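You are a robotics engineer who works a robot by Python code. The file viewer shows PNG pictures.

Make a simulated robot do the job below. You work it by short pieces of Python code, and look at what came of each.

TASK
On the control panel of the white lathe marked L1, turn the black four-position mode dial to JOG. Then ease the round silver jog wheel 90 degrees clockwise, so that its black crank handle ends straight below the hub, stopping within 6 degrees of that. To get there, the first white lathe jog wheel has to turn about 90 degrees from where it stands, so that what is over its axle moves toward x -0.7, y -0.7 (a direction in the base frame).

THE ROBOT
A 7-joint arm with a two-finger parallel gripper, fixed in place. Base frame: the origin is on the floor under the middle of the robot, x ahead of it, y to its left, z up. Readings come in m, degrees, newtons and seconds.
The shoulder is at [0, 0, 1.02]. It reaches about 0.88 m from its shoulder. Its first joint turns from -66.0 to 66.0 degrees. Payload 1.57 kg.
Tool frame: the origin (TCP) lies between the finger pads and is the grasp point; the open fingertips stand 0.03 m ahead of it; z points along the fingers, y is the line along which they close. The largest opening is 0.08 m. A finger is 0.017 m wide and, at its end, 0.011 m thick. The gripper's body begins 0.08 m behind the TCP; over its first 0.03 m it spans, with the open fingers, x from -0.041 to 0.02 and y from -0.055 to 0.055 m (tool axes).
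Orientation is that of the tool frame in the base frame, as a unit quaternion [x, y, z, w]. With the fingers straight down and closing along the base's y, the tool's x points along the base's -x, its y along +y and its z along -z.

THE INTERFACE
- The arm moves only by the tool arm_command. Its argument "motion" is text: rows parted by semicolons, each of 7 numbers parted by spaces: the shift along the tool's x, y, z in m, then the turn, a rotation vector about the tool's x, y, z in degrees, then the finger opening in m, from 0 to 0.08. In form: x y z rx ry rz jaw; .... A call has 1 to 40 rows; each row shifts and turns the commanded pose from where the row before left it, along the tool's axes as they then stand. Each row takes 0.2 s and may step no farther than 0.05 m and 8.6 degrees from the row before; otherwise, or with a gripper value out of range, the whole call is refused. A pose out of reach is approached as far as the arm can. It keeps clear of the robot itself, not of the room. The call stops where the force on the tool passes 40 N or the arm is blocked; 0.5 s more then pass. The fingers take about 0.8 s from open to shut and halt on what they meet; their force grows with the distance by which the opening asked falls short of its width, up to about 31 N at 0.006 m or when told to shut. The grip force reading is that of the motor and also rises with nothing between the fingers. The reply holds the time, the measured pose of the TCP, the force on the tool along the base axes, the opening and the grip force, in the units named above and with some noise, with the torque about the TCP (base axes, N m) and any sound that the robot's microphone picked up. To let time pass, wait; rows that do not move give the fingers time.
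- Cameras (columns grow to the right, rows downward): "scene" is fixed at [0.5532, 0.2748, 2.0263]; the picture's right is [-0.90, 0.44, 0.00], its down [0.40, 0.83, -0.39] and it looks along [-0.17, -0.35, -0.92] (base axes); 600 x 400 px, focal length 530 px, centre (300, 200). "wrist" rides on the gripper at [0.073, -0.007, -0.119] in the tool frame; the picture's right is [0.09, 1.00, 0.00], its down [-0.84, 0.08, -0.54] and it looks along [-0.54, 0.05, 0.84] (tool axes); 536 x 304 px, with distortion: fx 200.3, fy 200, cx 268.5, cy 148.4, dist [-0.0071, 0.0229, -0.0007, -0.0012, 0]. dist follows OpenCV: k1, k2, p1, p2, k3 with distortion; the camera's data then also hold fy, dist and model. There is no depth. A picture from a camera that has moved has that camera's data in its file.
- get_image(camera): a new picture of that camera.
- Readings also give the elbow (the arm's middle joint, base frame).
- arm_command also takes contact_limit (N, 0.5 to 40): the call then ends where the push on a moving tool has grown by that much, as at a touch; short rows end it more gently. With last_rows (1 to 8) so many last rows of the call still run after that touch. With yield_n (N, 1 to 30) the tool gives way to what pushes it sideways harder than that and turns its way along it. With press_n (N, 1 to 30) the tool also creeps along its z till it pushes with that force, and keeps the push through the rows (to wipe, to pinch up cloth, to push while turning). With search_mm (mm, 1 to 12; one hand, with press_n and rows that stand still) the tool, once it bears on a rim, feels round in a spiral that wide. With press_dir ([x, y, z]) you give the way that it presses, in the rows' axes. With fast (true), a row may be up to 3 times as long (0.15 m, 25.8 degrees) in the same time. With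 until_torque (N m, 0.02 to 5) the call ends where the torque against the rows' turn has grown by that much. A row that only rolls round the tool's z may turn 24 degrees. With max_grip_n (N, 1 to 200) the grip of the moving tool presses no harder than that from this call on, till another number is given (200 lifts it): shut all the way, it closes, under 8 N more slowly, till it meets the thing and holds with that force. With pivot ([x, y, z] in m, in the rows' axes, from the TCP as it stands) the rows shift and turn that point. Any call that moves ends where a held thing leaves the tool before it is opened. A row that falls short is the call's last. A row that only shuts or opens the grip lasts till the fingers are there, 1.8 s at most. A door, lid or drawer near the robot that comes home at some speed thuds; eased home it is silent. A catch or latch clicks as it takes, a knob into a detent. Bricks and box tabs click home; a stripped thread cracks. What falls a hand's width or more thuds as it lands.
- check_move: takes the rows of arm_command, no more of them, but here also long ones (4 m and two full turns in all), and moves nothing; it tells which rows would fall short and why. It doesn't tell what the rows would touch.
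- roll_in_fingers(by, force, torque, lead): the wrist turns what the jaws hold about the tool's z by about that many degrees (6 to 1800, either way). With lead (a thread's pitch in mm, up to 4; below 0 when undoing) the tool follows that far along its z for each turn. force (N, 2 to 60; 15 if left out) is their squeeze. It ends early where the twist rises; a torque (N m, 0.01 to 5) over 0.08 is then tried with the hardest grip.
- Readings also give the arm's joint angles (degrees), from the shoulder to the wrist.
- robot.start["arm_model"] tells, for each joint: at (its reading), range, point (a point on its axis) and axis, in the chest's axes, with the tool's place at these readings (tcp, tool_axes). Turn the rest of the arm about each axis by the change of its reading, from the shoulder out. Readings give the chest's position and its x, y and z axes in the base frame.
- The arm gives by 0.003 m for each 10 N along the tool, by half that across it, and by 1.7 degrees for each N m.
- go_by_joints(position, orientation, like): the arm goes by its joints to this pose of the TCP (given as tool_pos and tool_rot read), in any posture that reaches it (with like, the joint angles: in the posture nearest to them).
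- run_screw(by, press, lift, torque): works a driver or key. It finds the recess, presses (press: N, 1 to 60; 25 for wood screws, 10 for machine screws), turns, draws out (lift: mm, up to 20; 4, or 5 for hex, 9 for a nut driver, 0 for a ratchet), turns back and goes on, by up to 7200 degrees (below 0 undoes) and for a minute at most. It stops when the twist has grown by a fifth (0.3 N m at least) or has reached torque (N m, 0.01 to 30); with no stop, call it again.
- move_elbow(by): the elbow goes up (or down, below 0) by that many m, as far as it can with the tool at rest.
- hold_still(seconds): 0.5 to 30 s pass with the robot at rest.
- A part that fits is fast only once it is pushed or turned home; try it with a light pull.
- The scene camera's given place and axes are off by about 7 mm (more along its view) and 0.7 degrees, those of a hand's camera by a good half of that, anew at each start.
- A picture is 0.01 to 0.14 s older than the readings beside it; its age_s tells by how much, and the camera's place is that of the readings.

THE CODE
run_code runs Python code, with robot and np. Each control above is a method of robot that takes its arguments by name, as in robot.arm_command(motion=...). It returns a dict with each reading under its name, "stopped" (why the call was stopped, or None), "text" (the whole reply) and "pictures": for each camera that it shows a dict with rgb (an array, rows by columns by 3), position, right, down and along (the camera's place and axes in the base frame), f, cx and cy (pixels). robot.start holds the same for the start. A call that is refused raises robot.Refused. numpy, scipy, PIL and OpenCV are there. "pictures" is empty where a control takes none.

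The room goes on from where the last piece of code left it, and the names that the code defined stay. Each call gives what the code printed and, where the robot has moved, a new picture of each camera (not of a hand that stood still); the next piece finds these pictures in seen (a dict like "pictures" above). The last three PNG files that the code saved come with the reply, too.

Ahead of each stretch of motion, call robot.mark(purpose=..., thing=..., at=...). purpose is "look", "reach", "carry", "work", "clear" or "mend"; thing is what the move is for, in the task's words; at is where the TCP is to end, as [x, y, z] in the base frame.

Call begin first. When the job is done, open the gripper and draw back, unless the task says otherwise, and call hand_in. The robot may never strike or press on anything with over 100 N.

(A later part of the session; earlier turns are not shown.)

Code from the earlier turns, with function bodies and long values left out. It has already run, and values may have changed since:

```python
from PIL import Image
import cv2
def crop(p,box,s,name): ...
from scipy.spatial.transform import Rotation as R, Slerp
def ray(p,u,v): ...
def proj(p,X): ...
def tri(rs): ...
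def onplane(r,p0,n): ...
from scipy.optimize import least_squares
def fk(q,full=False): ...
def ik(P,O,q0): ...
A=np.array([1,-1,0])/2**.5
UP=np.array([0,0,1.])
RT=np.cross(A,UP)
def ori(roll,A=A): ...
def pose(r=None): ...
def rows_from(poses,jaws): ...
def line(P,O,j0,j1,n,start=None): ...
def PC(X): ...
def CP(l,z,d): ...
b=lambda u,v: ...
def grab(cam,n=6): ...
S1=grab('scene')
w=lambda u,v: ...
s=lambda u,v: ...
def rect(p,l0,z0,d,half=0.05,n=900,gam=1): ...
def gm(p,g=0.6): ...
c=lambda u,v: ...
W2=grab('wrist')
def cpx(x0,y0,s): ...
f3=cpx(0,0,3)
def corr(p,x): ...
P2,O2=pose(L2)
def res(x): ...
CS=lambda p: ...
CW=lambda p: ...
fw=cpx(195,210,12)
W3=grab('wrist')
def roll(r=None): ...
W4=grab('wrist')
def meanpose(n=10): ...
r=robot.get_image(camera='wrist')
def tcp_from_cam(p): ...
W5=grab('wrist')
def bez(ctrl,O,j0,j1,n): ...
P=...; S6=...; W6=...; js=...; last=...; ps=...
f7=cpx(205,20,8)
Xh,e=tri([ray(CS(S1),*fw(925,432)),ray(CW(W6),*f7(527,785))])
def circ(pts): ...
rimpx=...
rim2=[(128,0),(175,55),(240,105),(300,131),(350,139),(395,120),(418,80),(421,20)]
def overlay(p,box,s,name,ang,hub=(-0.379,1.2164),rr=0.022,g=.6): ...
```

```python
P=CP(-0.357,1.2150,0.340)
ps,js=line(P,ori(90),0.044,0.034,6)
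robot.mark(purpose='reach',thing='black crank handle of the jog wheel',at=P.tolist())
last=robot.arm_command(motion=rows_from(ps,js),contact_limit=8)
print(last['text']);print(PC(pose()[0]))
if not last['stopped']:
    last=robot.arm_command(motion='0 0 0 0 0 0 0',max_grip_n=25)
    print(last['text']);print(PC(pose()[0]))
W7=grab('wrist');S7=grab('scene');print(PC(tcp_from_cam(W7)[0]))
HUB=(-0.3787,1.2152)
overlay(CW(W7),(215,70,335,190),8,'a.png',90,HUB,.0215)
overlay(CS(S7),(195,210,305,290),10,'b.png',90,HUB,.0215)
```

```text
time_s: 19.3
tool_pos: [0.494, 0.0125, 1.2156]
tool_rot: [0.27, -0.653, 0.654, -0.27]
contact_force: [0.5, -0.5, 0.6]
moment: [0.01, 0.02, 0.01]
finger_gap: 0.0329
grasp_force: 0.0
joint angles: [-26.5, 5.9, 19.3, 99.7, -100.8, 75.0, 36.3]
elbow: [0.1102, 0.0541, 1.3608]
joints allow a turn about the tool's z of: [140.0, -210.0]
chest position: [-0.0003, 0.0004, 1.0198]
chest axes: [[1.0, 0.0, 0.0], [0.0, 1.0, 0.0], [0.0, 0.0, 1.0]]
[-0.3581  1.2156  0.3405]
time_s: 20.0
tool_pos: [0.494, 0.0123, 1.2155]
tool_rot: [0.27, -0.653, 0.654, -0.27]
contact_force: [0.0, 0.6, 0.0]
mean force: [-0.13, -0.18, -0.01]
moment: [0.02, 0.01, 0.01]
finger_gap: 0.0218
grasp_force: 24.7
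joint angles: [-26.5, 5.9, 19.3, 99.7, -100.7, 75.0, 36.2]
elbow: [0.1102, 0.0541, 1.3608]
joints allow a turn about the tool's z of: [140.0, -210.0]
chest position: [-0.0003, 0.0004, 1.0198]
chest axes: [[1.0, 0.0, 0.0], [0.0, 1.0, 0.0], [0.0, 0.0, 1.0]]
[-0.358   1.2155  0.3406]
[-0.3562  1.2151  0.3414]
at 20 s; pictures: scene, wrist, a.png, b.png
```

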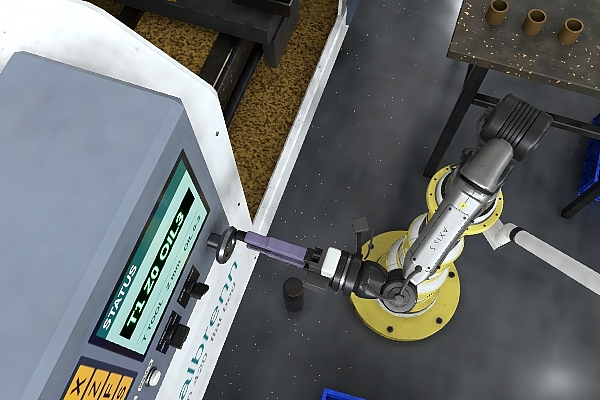

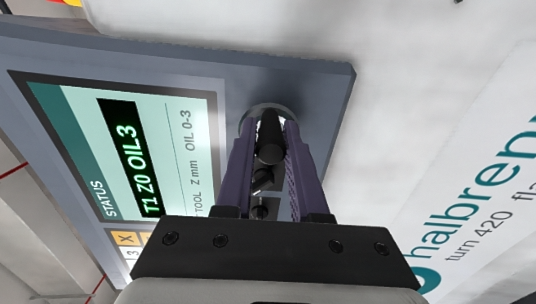

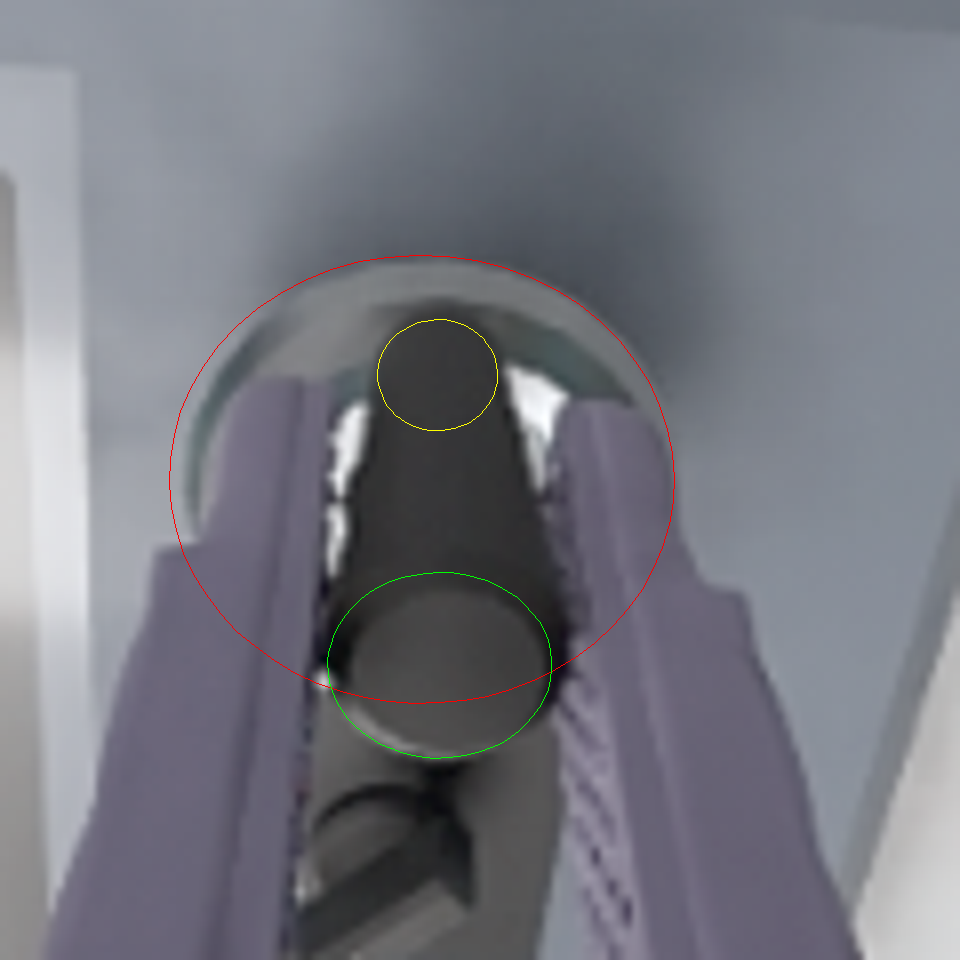

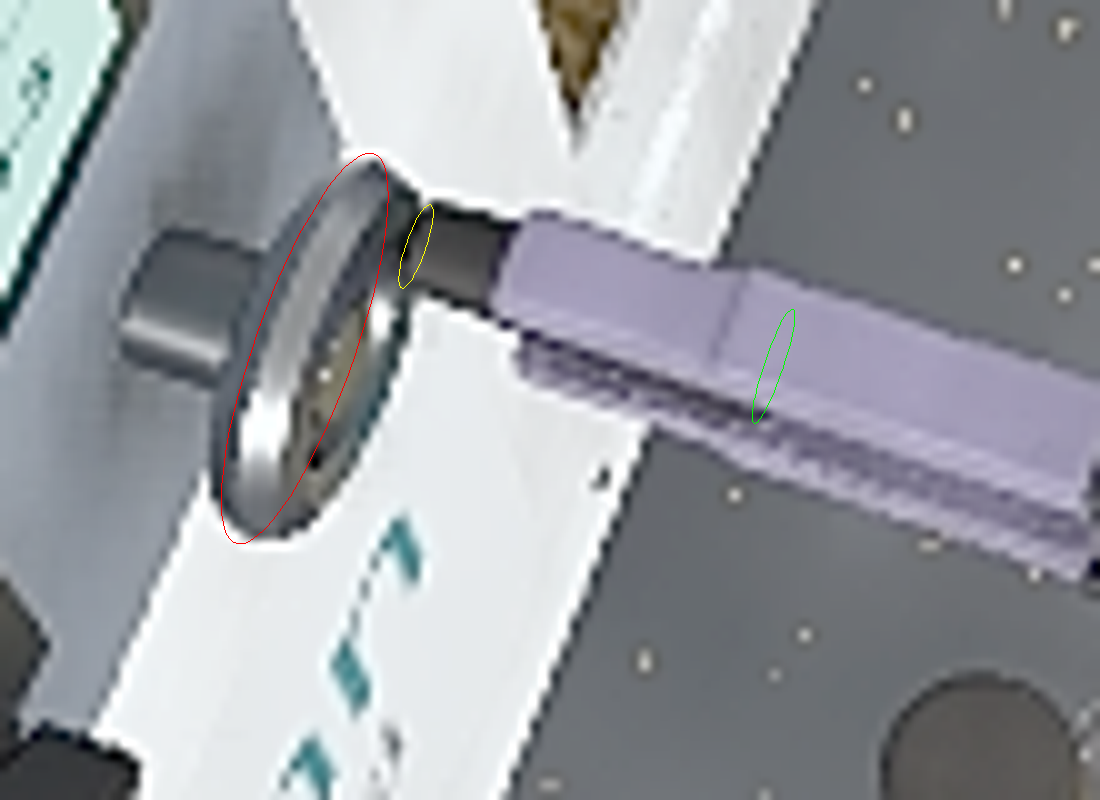

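```python
t=np.linspace(0,1,21);t=0.4*t+0.6*(3*t*t-2*t**3);da=np.diff(t)*90
robot.mark(purpose='work',thing='round silver jog wheel',at=CP(HUB[0],HUB[1]-.0215,.3405).tolist())
last=robot.arm_command(motion='; '.join('0 0 0 0 0 %.3f 0'%a for a in da),pivot=[-0.0215,0,0],contact_limit=22)
print(last['text']);print(PC(pose()[0]),roll())
W8=grab('wrist');S8=grab('scene');print(PC(tcp_from_cam(W8)[0]))
overlay(CW(W8),(215,70,335,190),8,'a.png',180,HUB,.0215)
overlay(CS(S8),(195,210,305,290),10,'b.png',180,HUB,.0215)
```

```text
time_s: 24.4
tool_pos: [0.5068, 0.026, 1.1956]
tool_rot: [0.274, 0.652, -0.269, 0.654]
contact_force: [-6.8, -6.3, 0.4]
moment: [0.09, -0.14, 0.22]
finger_gap: 0.0218
grasp_force: 24.5
joint angles: [-27.4, 6.6, 26.0, 93.5, -100.4, 76.1, 127.8]
elbow: [0.1299, 0.0664, 1.3443]
joints allow a turn about the tool's z of: [50.0, -300.0]
chest position: [-0.0005, 0.0002, 1.0198]
chest axes: [[1.0, 0.0, 0.0002], [0.0, 1.0, 0.0002], [-0.0002, -0.0002, 1.0]]
[-0.3767  1.1956  0.34  ] -179.56372908647626
[-0.3761  1.1961  0.3404]
at 24 s; pictures: scene, wrist, a.png, b.png
```

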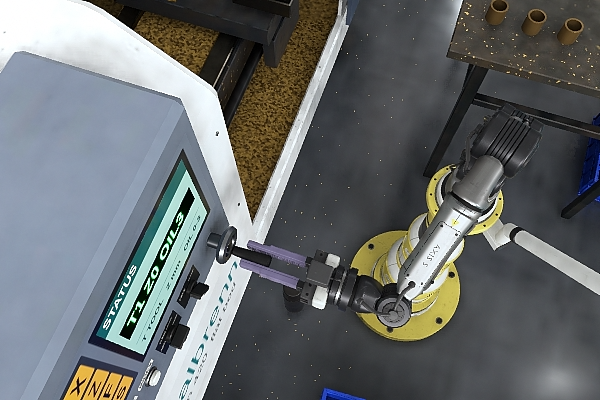

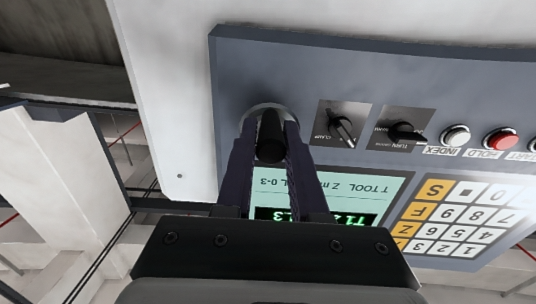

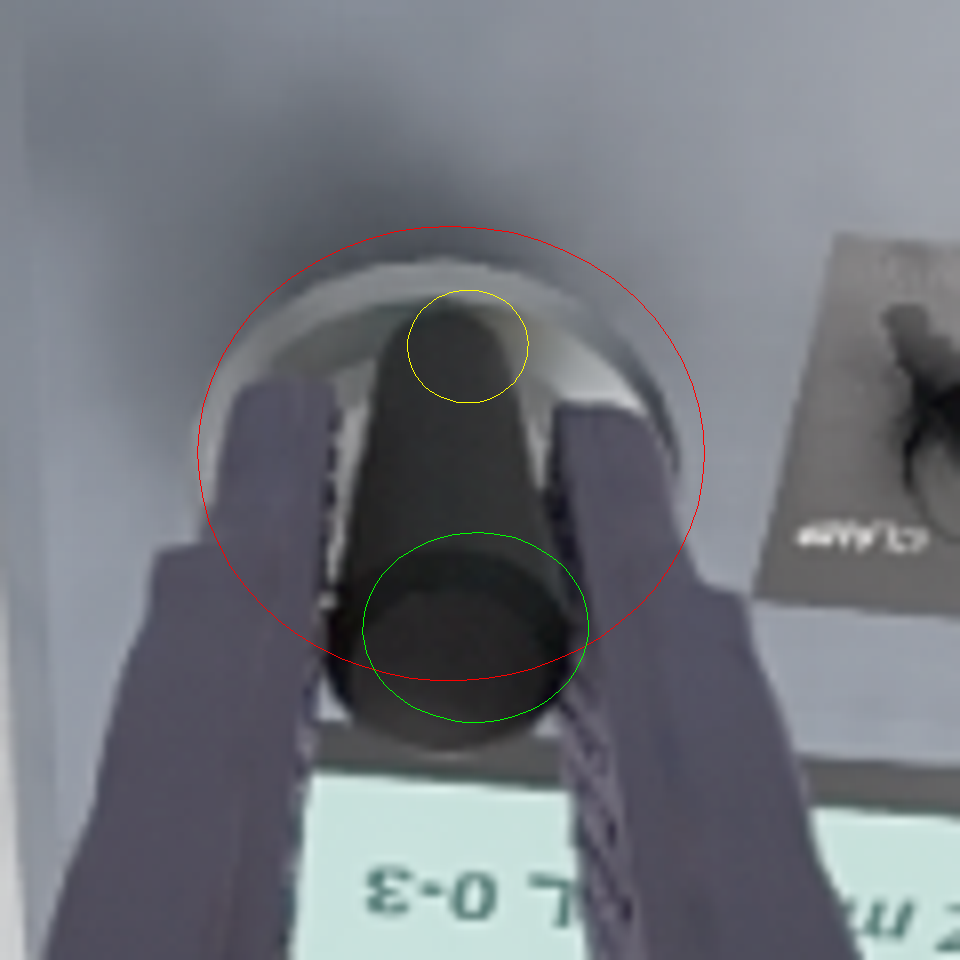

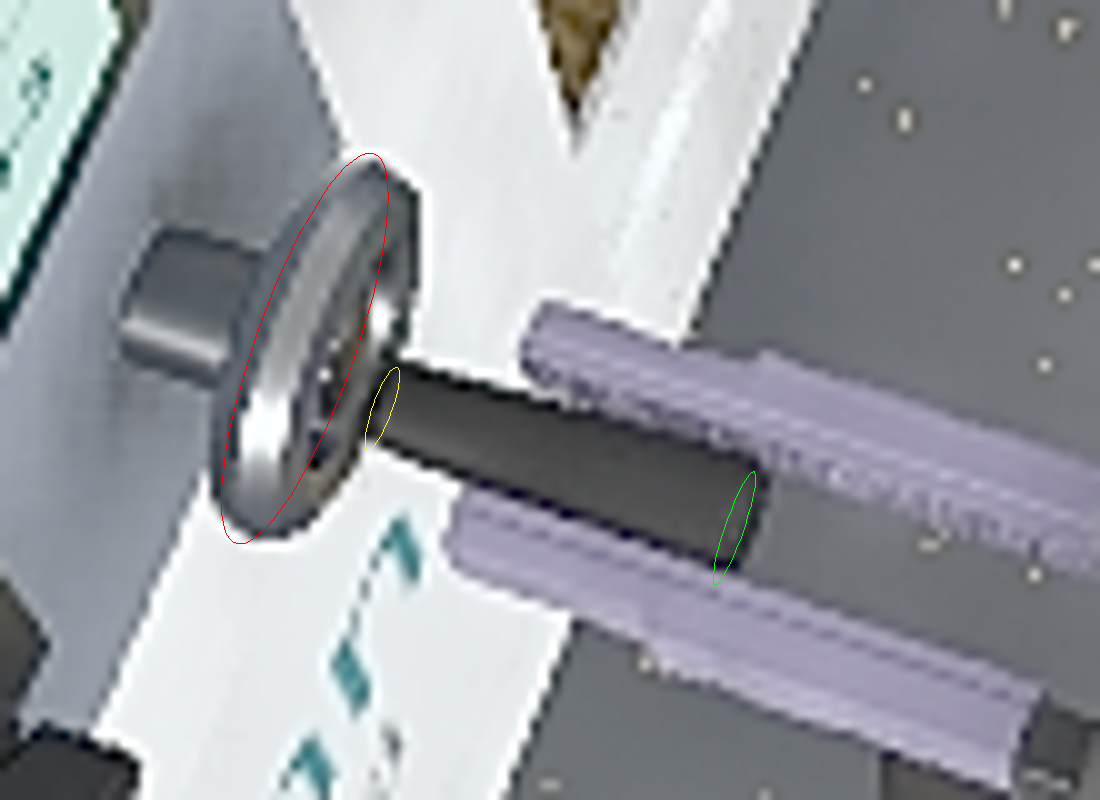

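```python
from scipy.ndimage import map_coordinates
def prof(p,pts):
    uv=proj(p,pts);g=p['rgb'].astype(float).mean(2);return map_coordinates(g,[uv[:,1],uv[:,0]],order=1)
def edges(p,l0,z,d,half=.016):
    ls=l0+np.linspace(-half,half,321);v=prof(p,np.array([CP(l,z,d) for l in ls]))
    th=(np.median(np.r_[v[:20],v[-20:]])+v.min())/2;i=np.where(v<th)[0];return ls[i[0]],ls[i[-1]]
def hmid(p,l0,z):
    e=np.array([edges(CS(p),l0,z,d,.013) for d in np.linspace(.376,.385,10)]);return e.mean(),np.diff(e).mean(),e.mean(1).std()
print('start',hmid(S6,-.357,1.2152));print('gripped',hmid(S7,-.357,1.2152));print('now',hmid(S8,-.378,1.2152-.0215))
# shaft edges
ls=np.linspace(-.40,-.357,44)
v=np.mean([prof(CS(S8),np.array([CP(l,1.2152,d) for l in ls])) for d in np.linspace(.417,.424,8)],0)
print([(round(l,3),int(x)) for l,x in zip(ls.tolist(),v)])
def top(p,z,l0=-.3787,d0=.385,half=.06,n=960):
    g=(np.arange(n)-(n-1)/2)*2*half/n
    L,D=np.meshgrid(l0+g,d0-g);Xx=L[...,None]*RT+z*UP+D[...,None]*A
    uv=proj(p,Xx.reshape(-1,3)).reshape(n,n,2).astype(np.float32)
    return cv2.remap(gm(p),uv[...,0],uv[...,1],cv2.INTER_CUBIC)
Image.fromarray(top(CS(S8),1.2152)).save('a.png')
crop(np.vstack([gm(W7,.8)[95:145,228:312],gm(W8,.8)[95:145,228:312]]),(0,0,84,100),12,'b.png')
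```

```text
start (np.float64(-0.3567765625), np.float64(0.016534374999999997), np.float64(0.00011526337029278108))
gripped (np.float64(-0.3563459375), np.float64(0.016826875), np.float64(0.00039280404724397887))
now (np.float64(-0.3774921875), np.float64(0.016355625000000002), np.float64(8.760317577719607e-05))
[(-0.4, 90), (-0.399, 88), (-0.398, 86), (-0.397, 85), (-0.396, 84), (-0.395, 84), (-0.394, 85), (-0.393, 86), (-0.392, 87), (-0.391, 81), (-0.39, 51), (-0.389, 32), (-0.388, 38), (-0.387, 55), (-0.386, 95), (-0.385, 141), (-0.384, 154), (-0.383, 121), (-0.382, 84), (-0.381, 67), (-0.38, 57), (-0.379, 51), (-0.378, 48), (-0.377, 47), (-0.376, 46), (-0.375, 46), (-0.374, 45), (-0.373, 45), (-0.372, 47), (-0.371, 48), (-0.37, 46), (-0.369, 41), (-0.368, 33), (-0.367, 37), (-0.366, 60), (-0.365, 73), (-0.364, 74), (-0.363, 73), (-0.362, 73), (-0.361, 74), (-0.36, 75), (-0.359, 75), (-0.358, 75), (-0.357, 76)]
at 24 s; pictures: a.png, b.png
```

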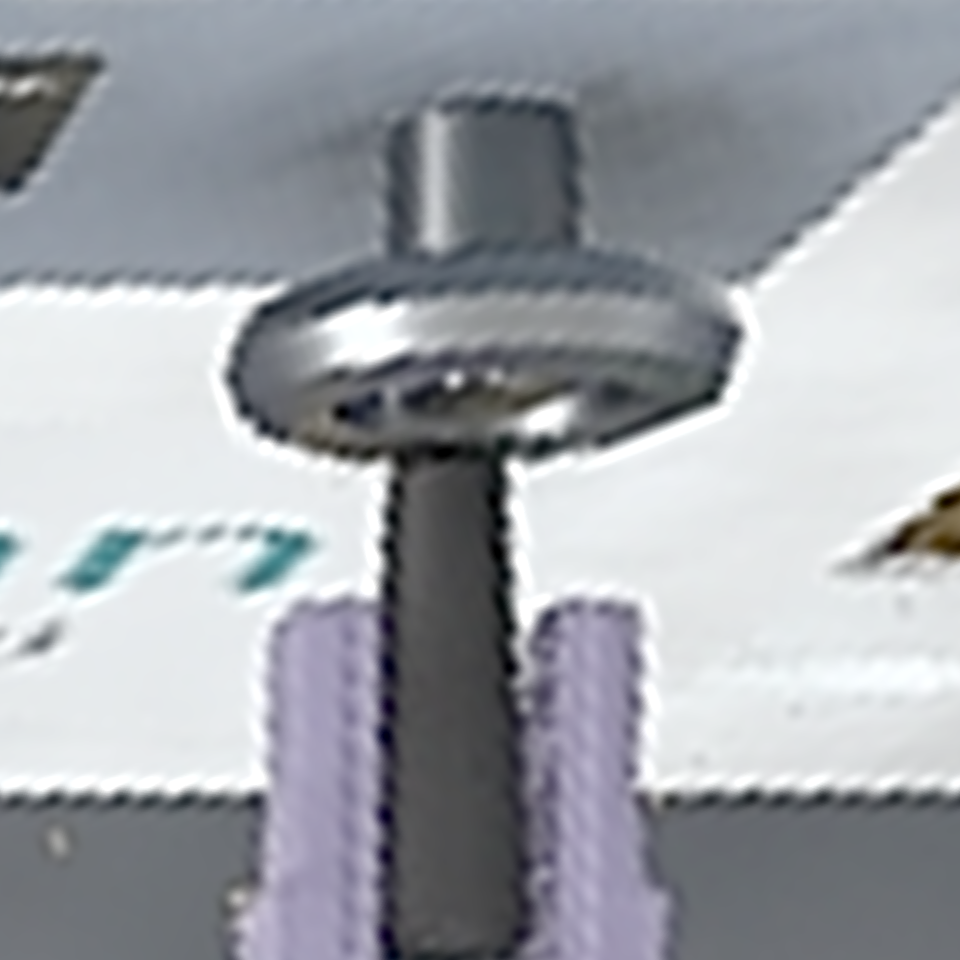

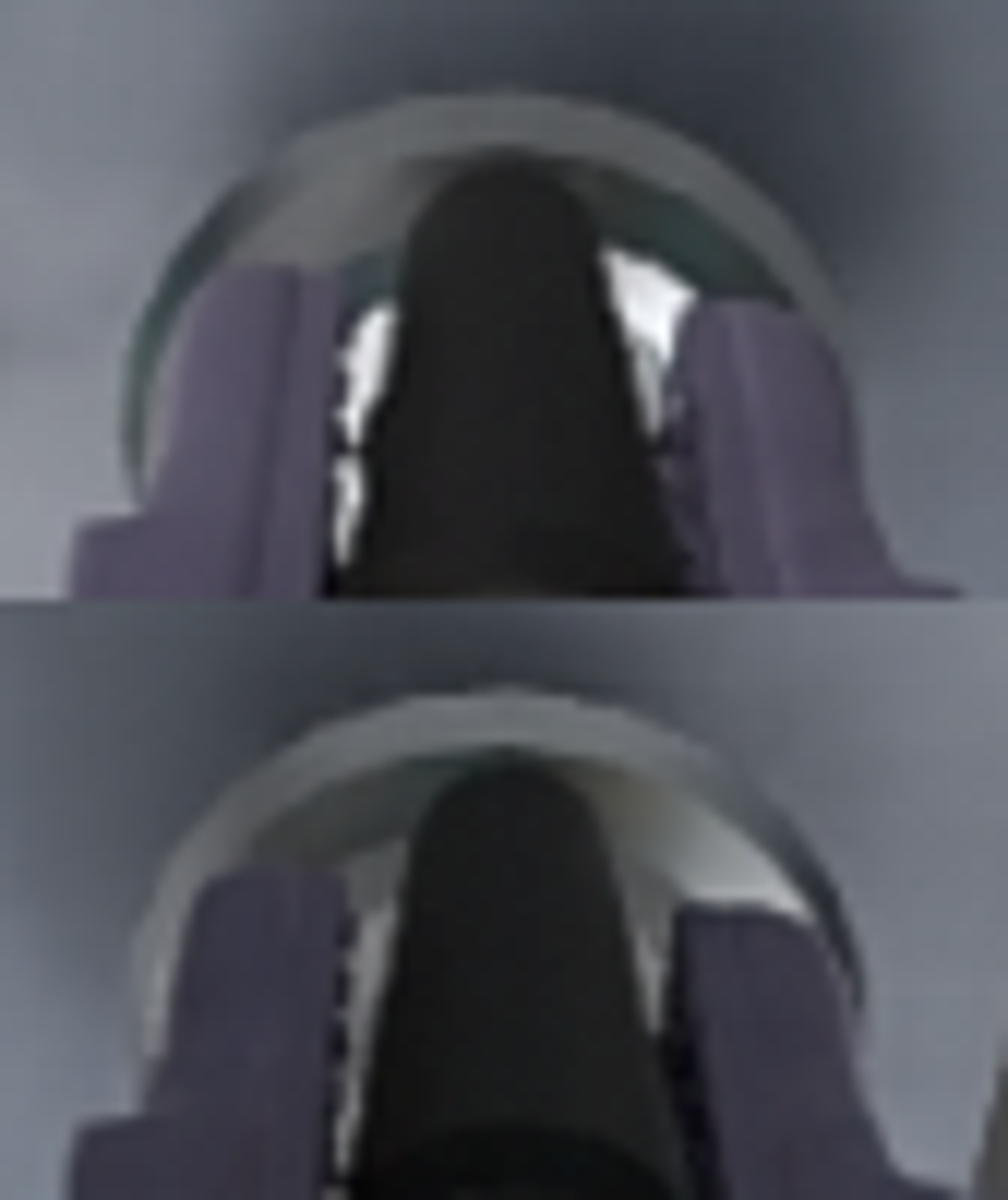

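```python
p0,o0=pose();P=p0-0.115*A
robot.mark(purpose='clear',thing='round silver jog wheel',at=P.tolist())
ps,js=line(P,o0,0.046,0.07,7)
last=robot.arm_command(motion='0 0 0 0 0 0 0.046; '+rows_from(ps,js))
print(last['text']);print(PC(pose()[0]),roll())
W9=grab('wrist');S9=grab('scene')
print('now',hmid(S9,-.378,1.2152-.0215))
Image.fromarray(gm(W9,.7)).crop((200,40,460,190)).resize((1300,750),Image.BICUBIC).rotate(180).save('a.png')
Image.fromarray(rect(CW(W9),-.3782,1.2152,.398,0.05,gam=.7)).save('b.png')
crop(gm(S9,.6),(135,210,335,400),5,'c.png')
```

```text
time_s: 27.3
tool_pos: [0.4286, 0.108, 1.1946]
tool_rot: [0.27, 0.652, -0.273, 0.654]
contact_force: [0.3, 0.5, -0.8]
moment: [-0.02, -0.02, -0.01]
finger_gap: 0.0705
grasp_force: 0.0
joint angles: [-44.2, 3.6, 27.3, 96.4, -90.6, 89.5, 127.2]
elbow: [0.0939, 0.0936, 1.3495]
joints allow a turn about the tool's z of: [50.0, -300.0]
chest position: [-0.0003, 0.0004, 1.0198]
chest axes: [[1.0, 0.0, 0.0], [0.0, 1.0, 0.0], [0.0, 0.0, 1.0]]
[-0.3794  1.1946  0.2267] 179.83713114000867
now (np.float64(-0.3775693750000001), np.float64(0.016314999999999996), np.float64(0.00011081022628800906))
at 27 s; pictures: scene, wrist, a.png, b.png, c.png
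```

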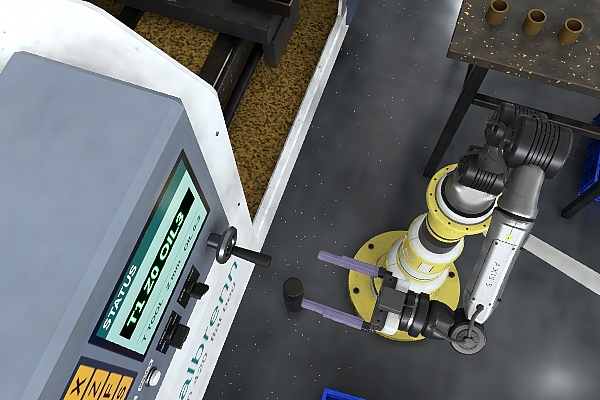

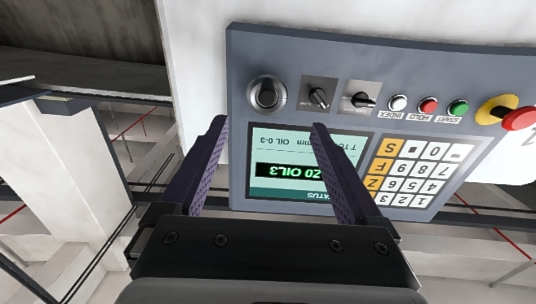

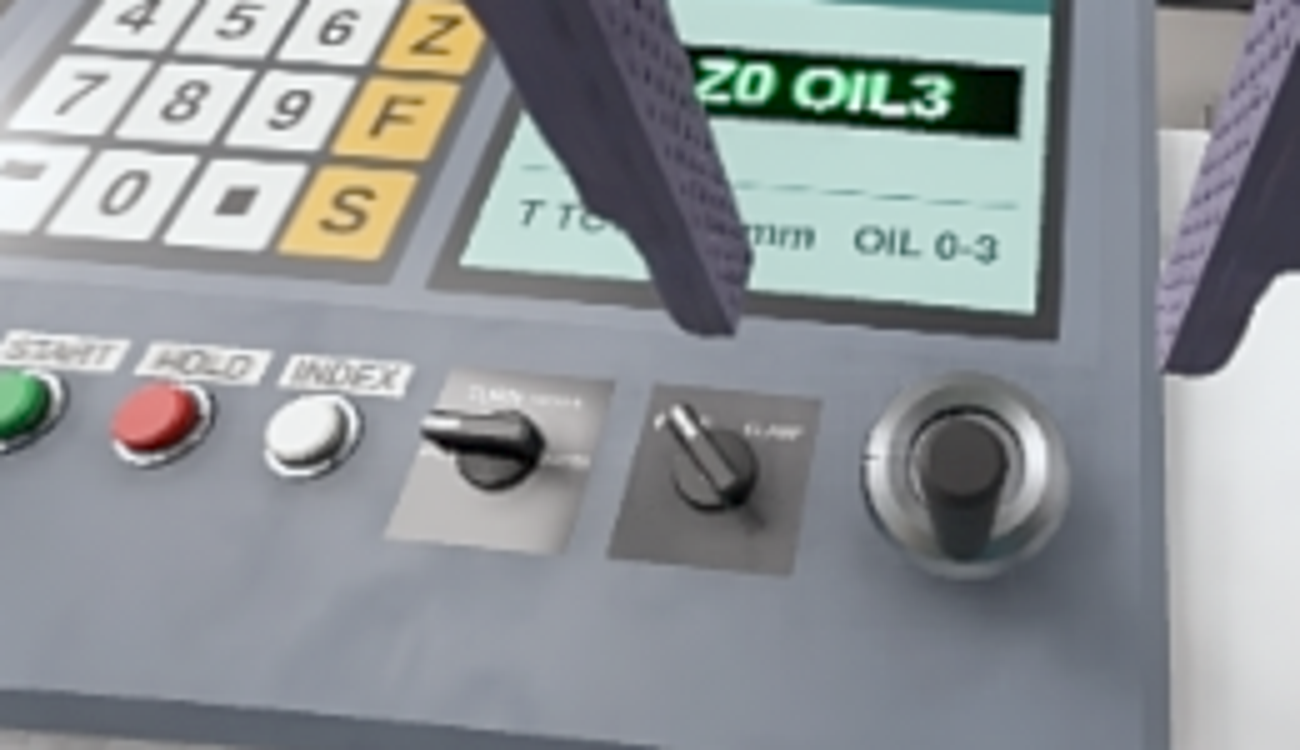

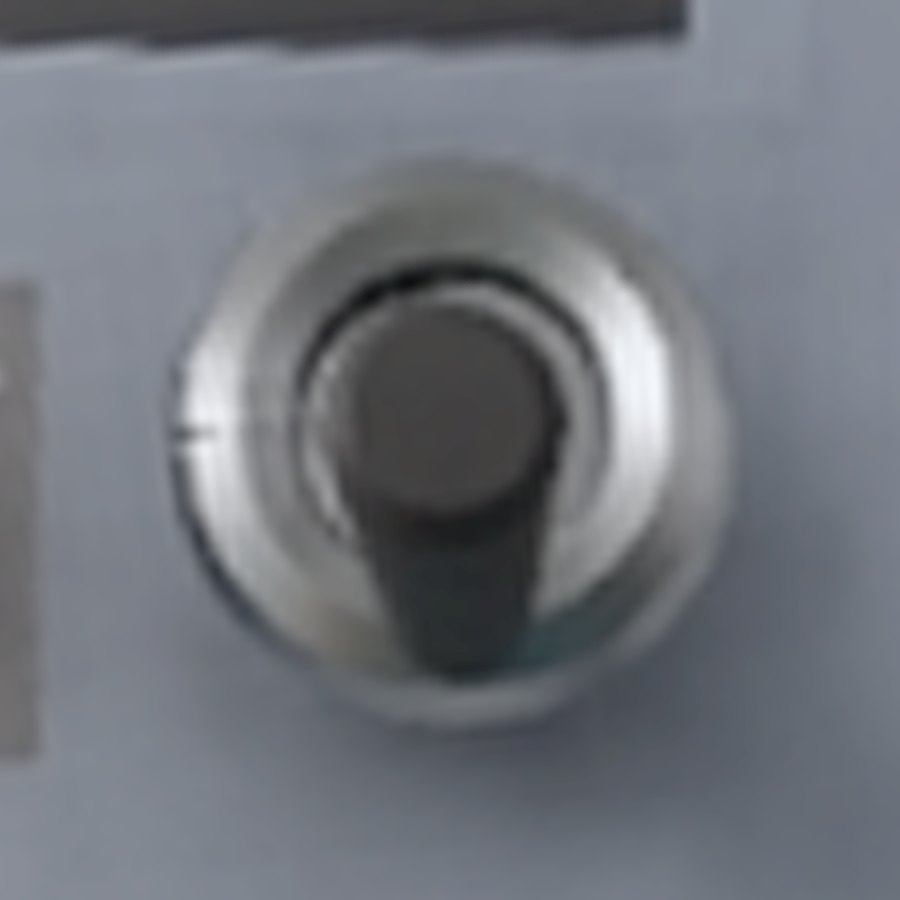

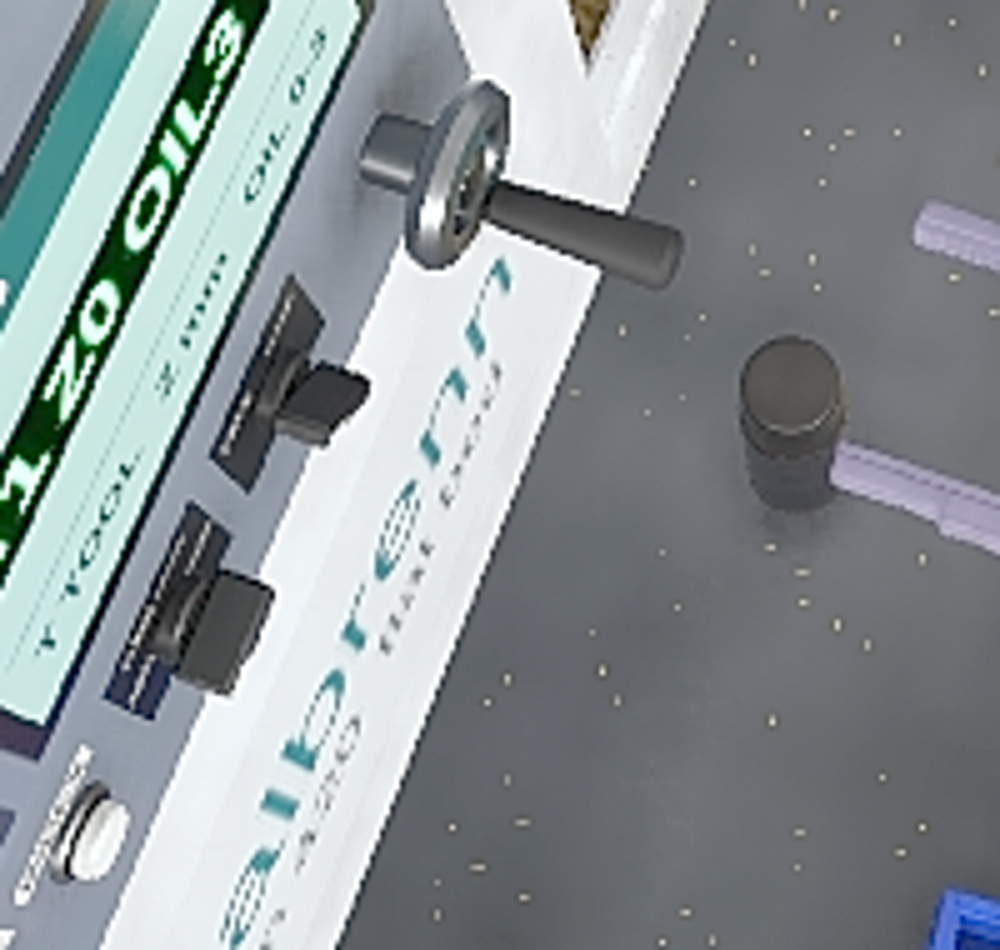

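Request:
hand_in()

```text
Handed in.
```

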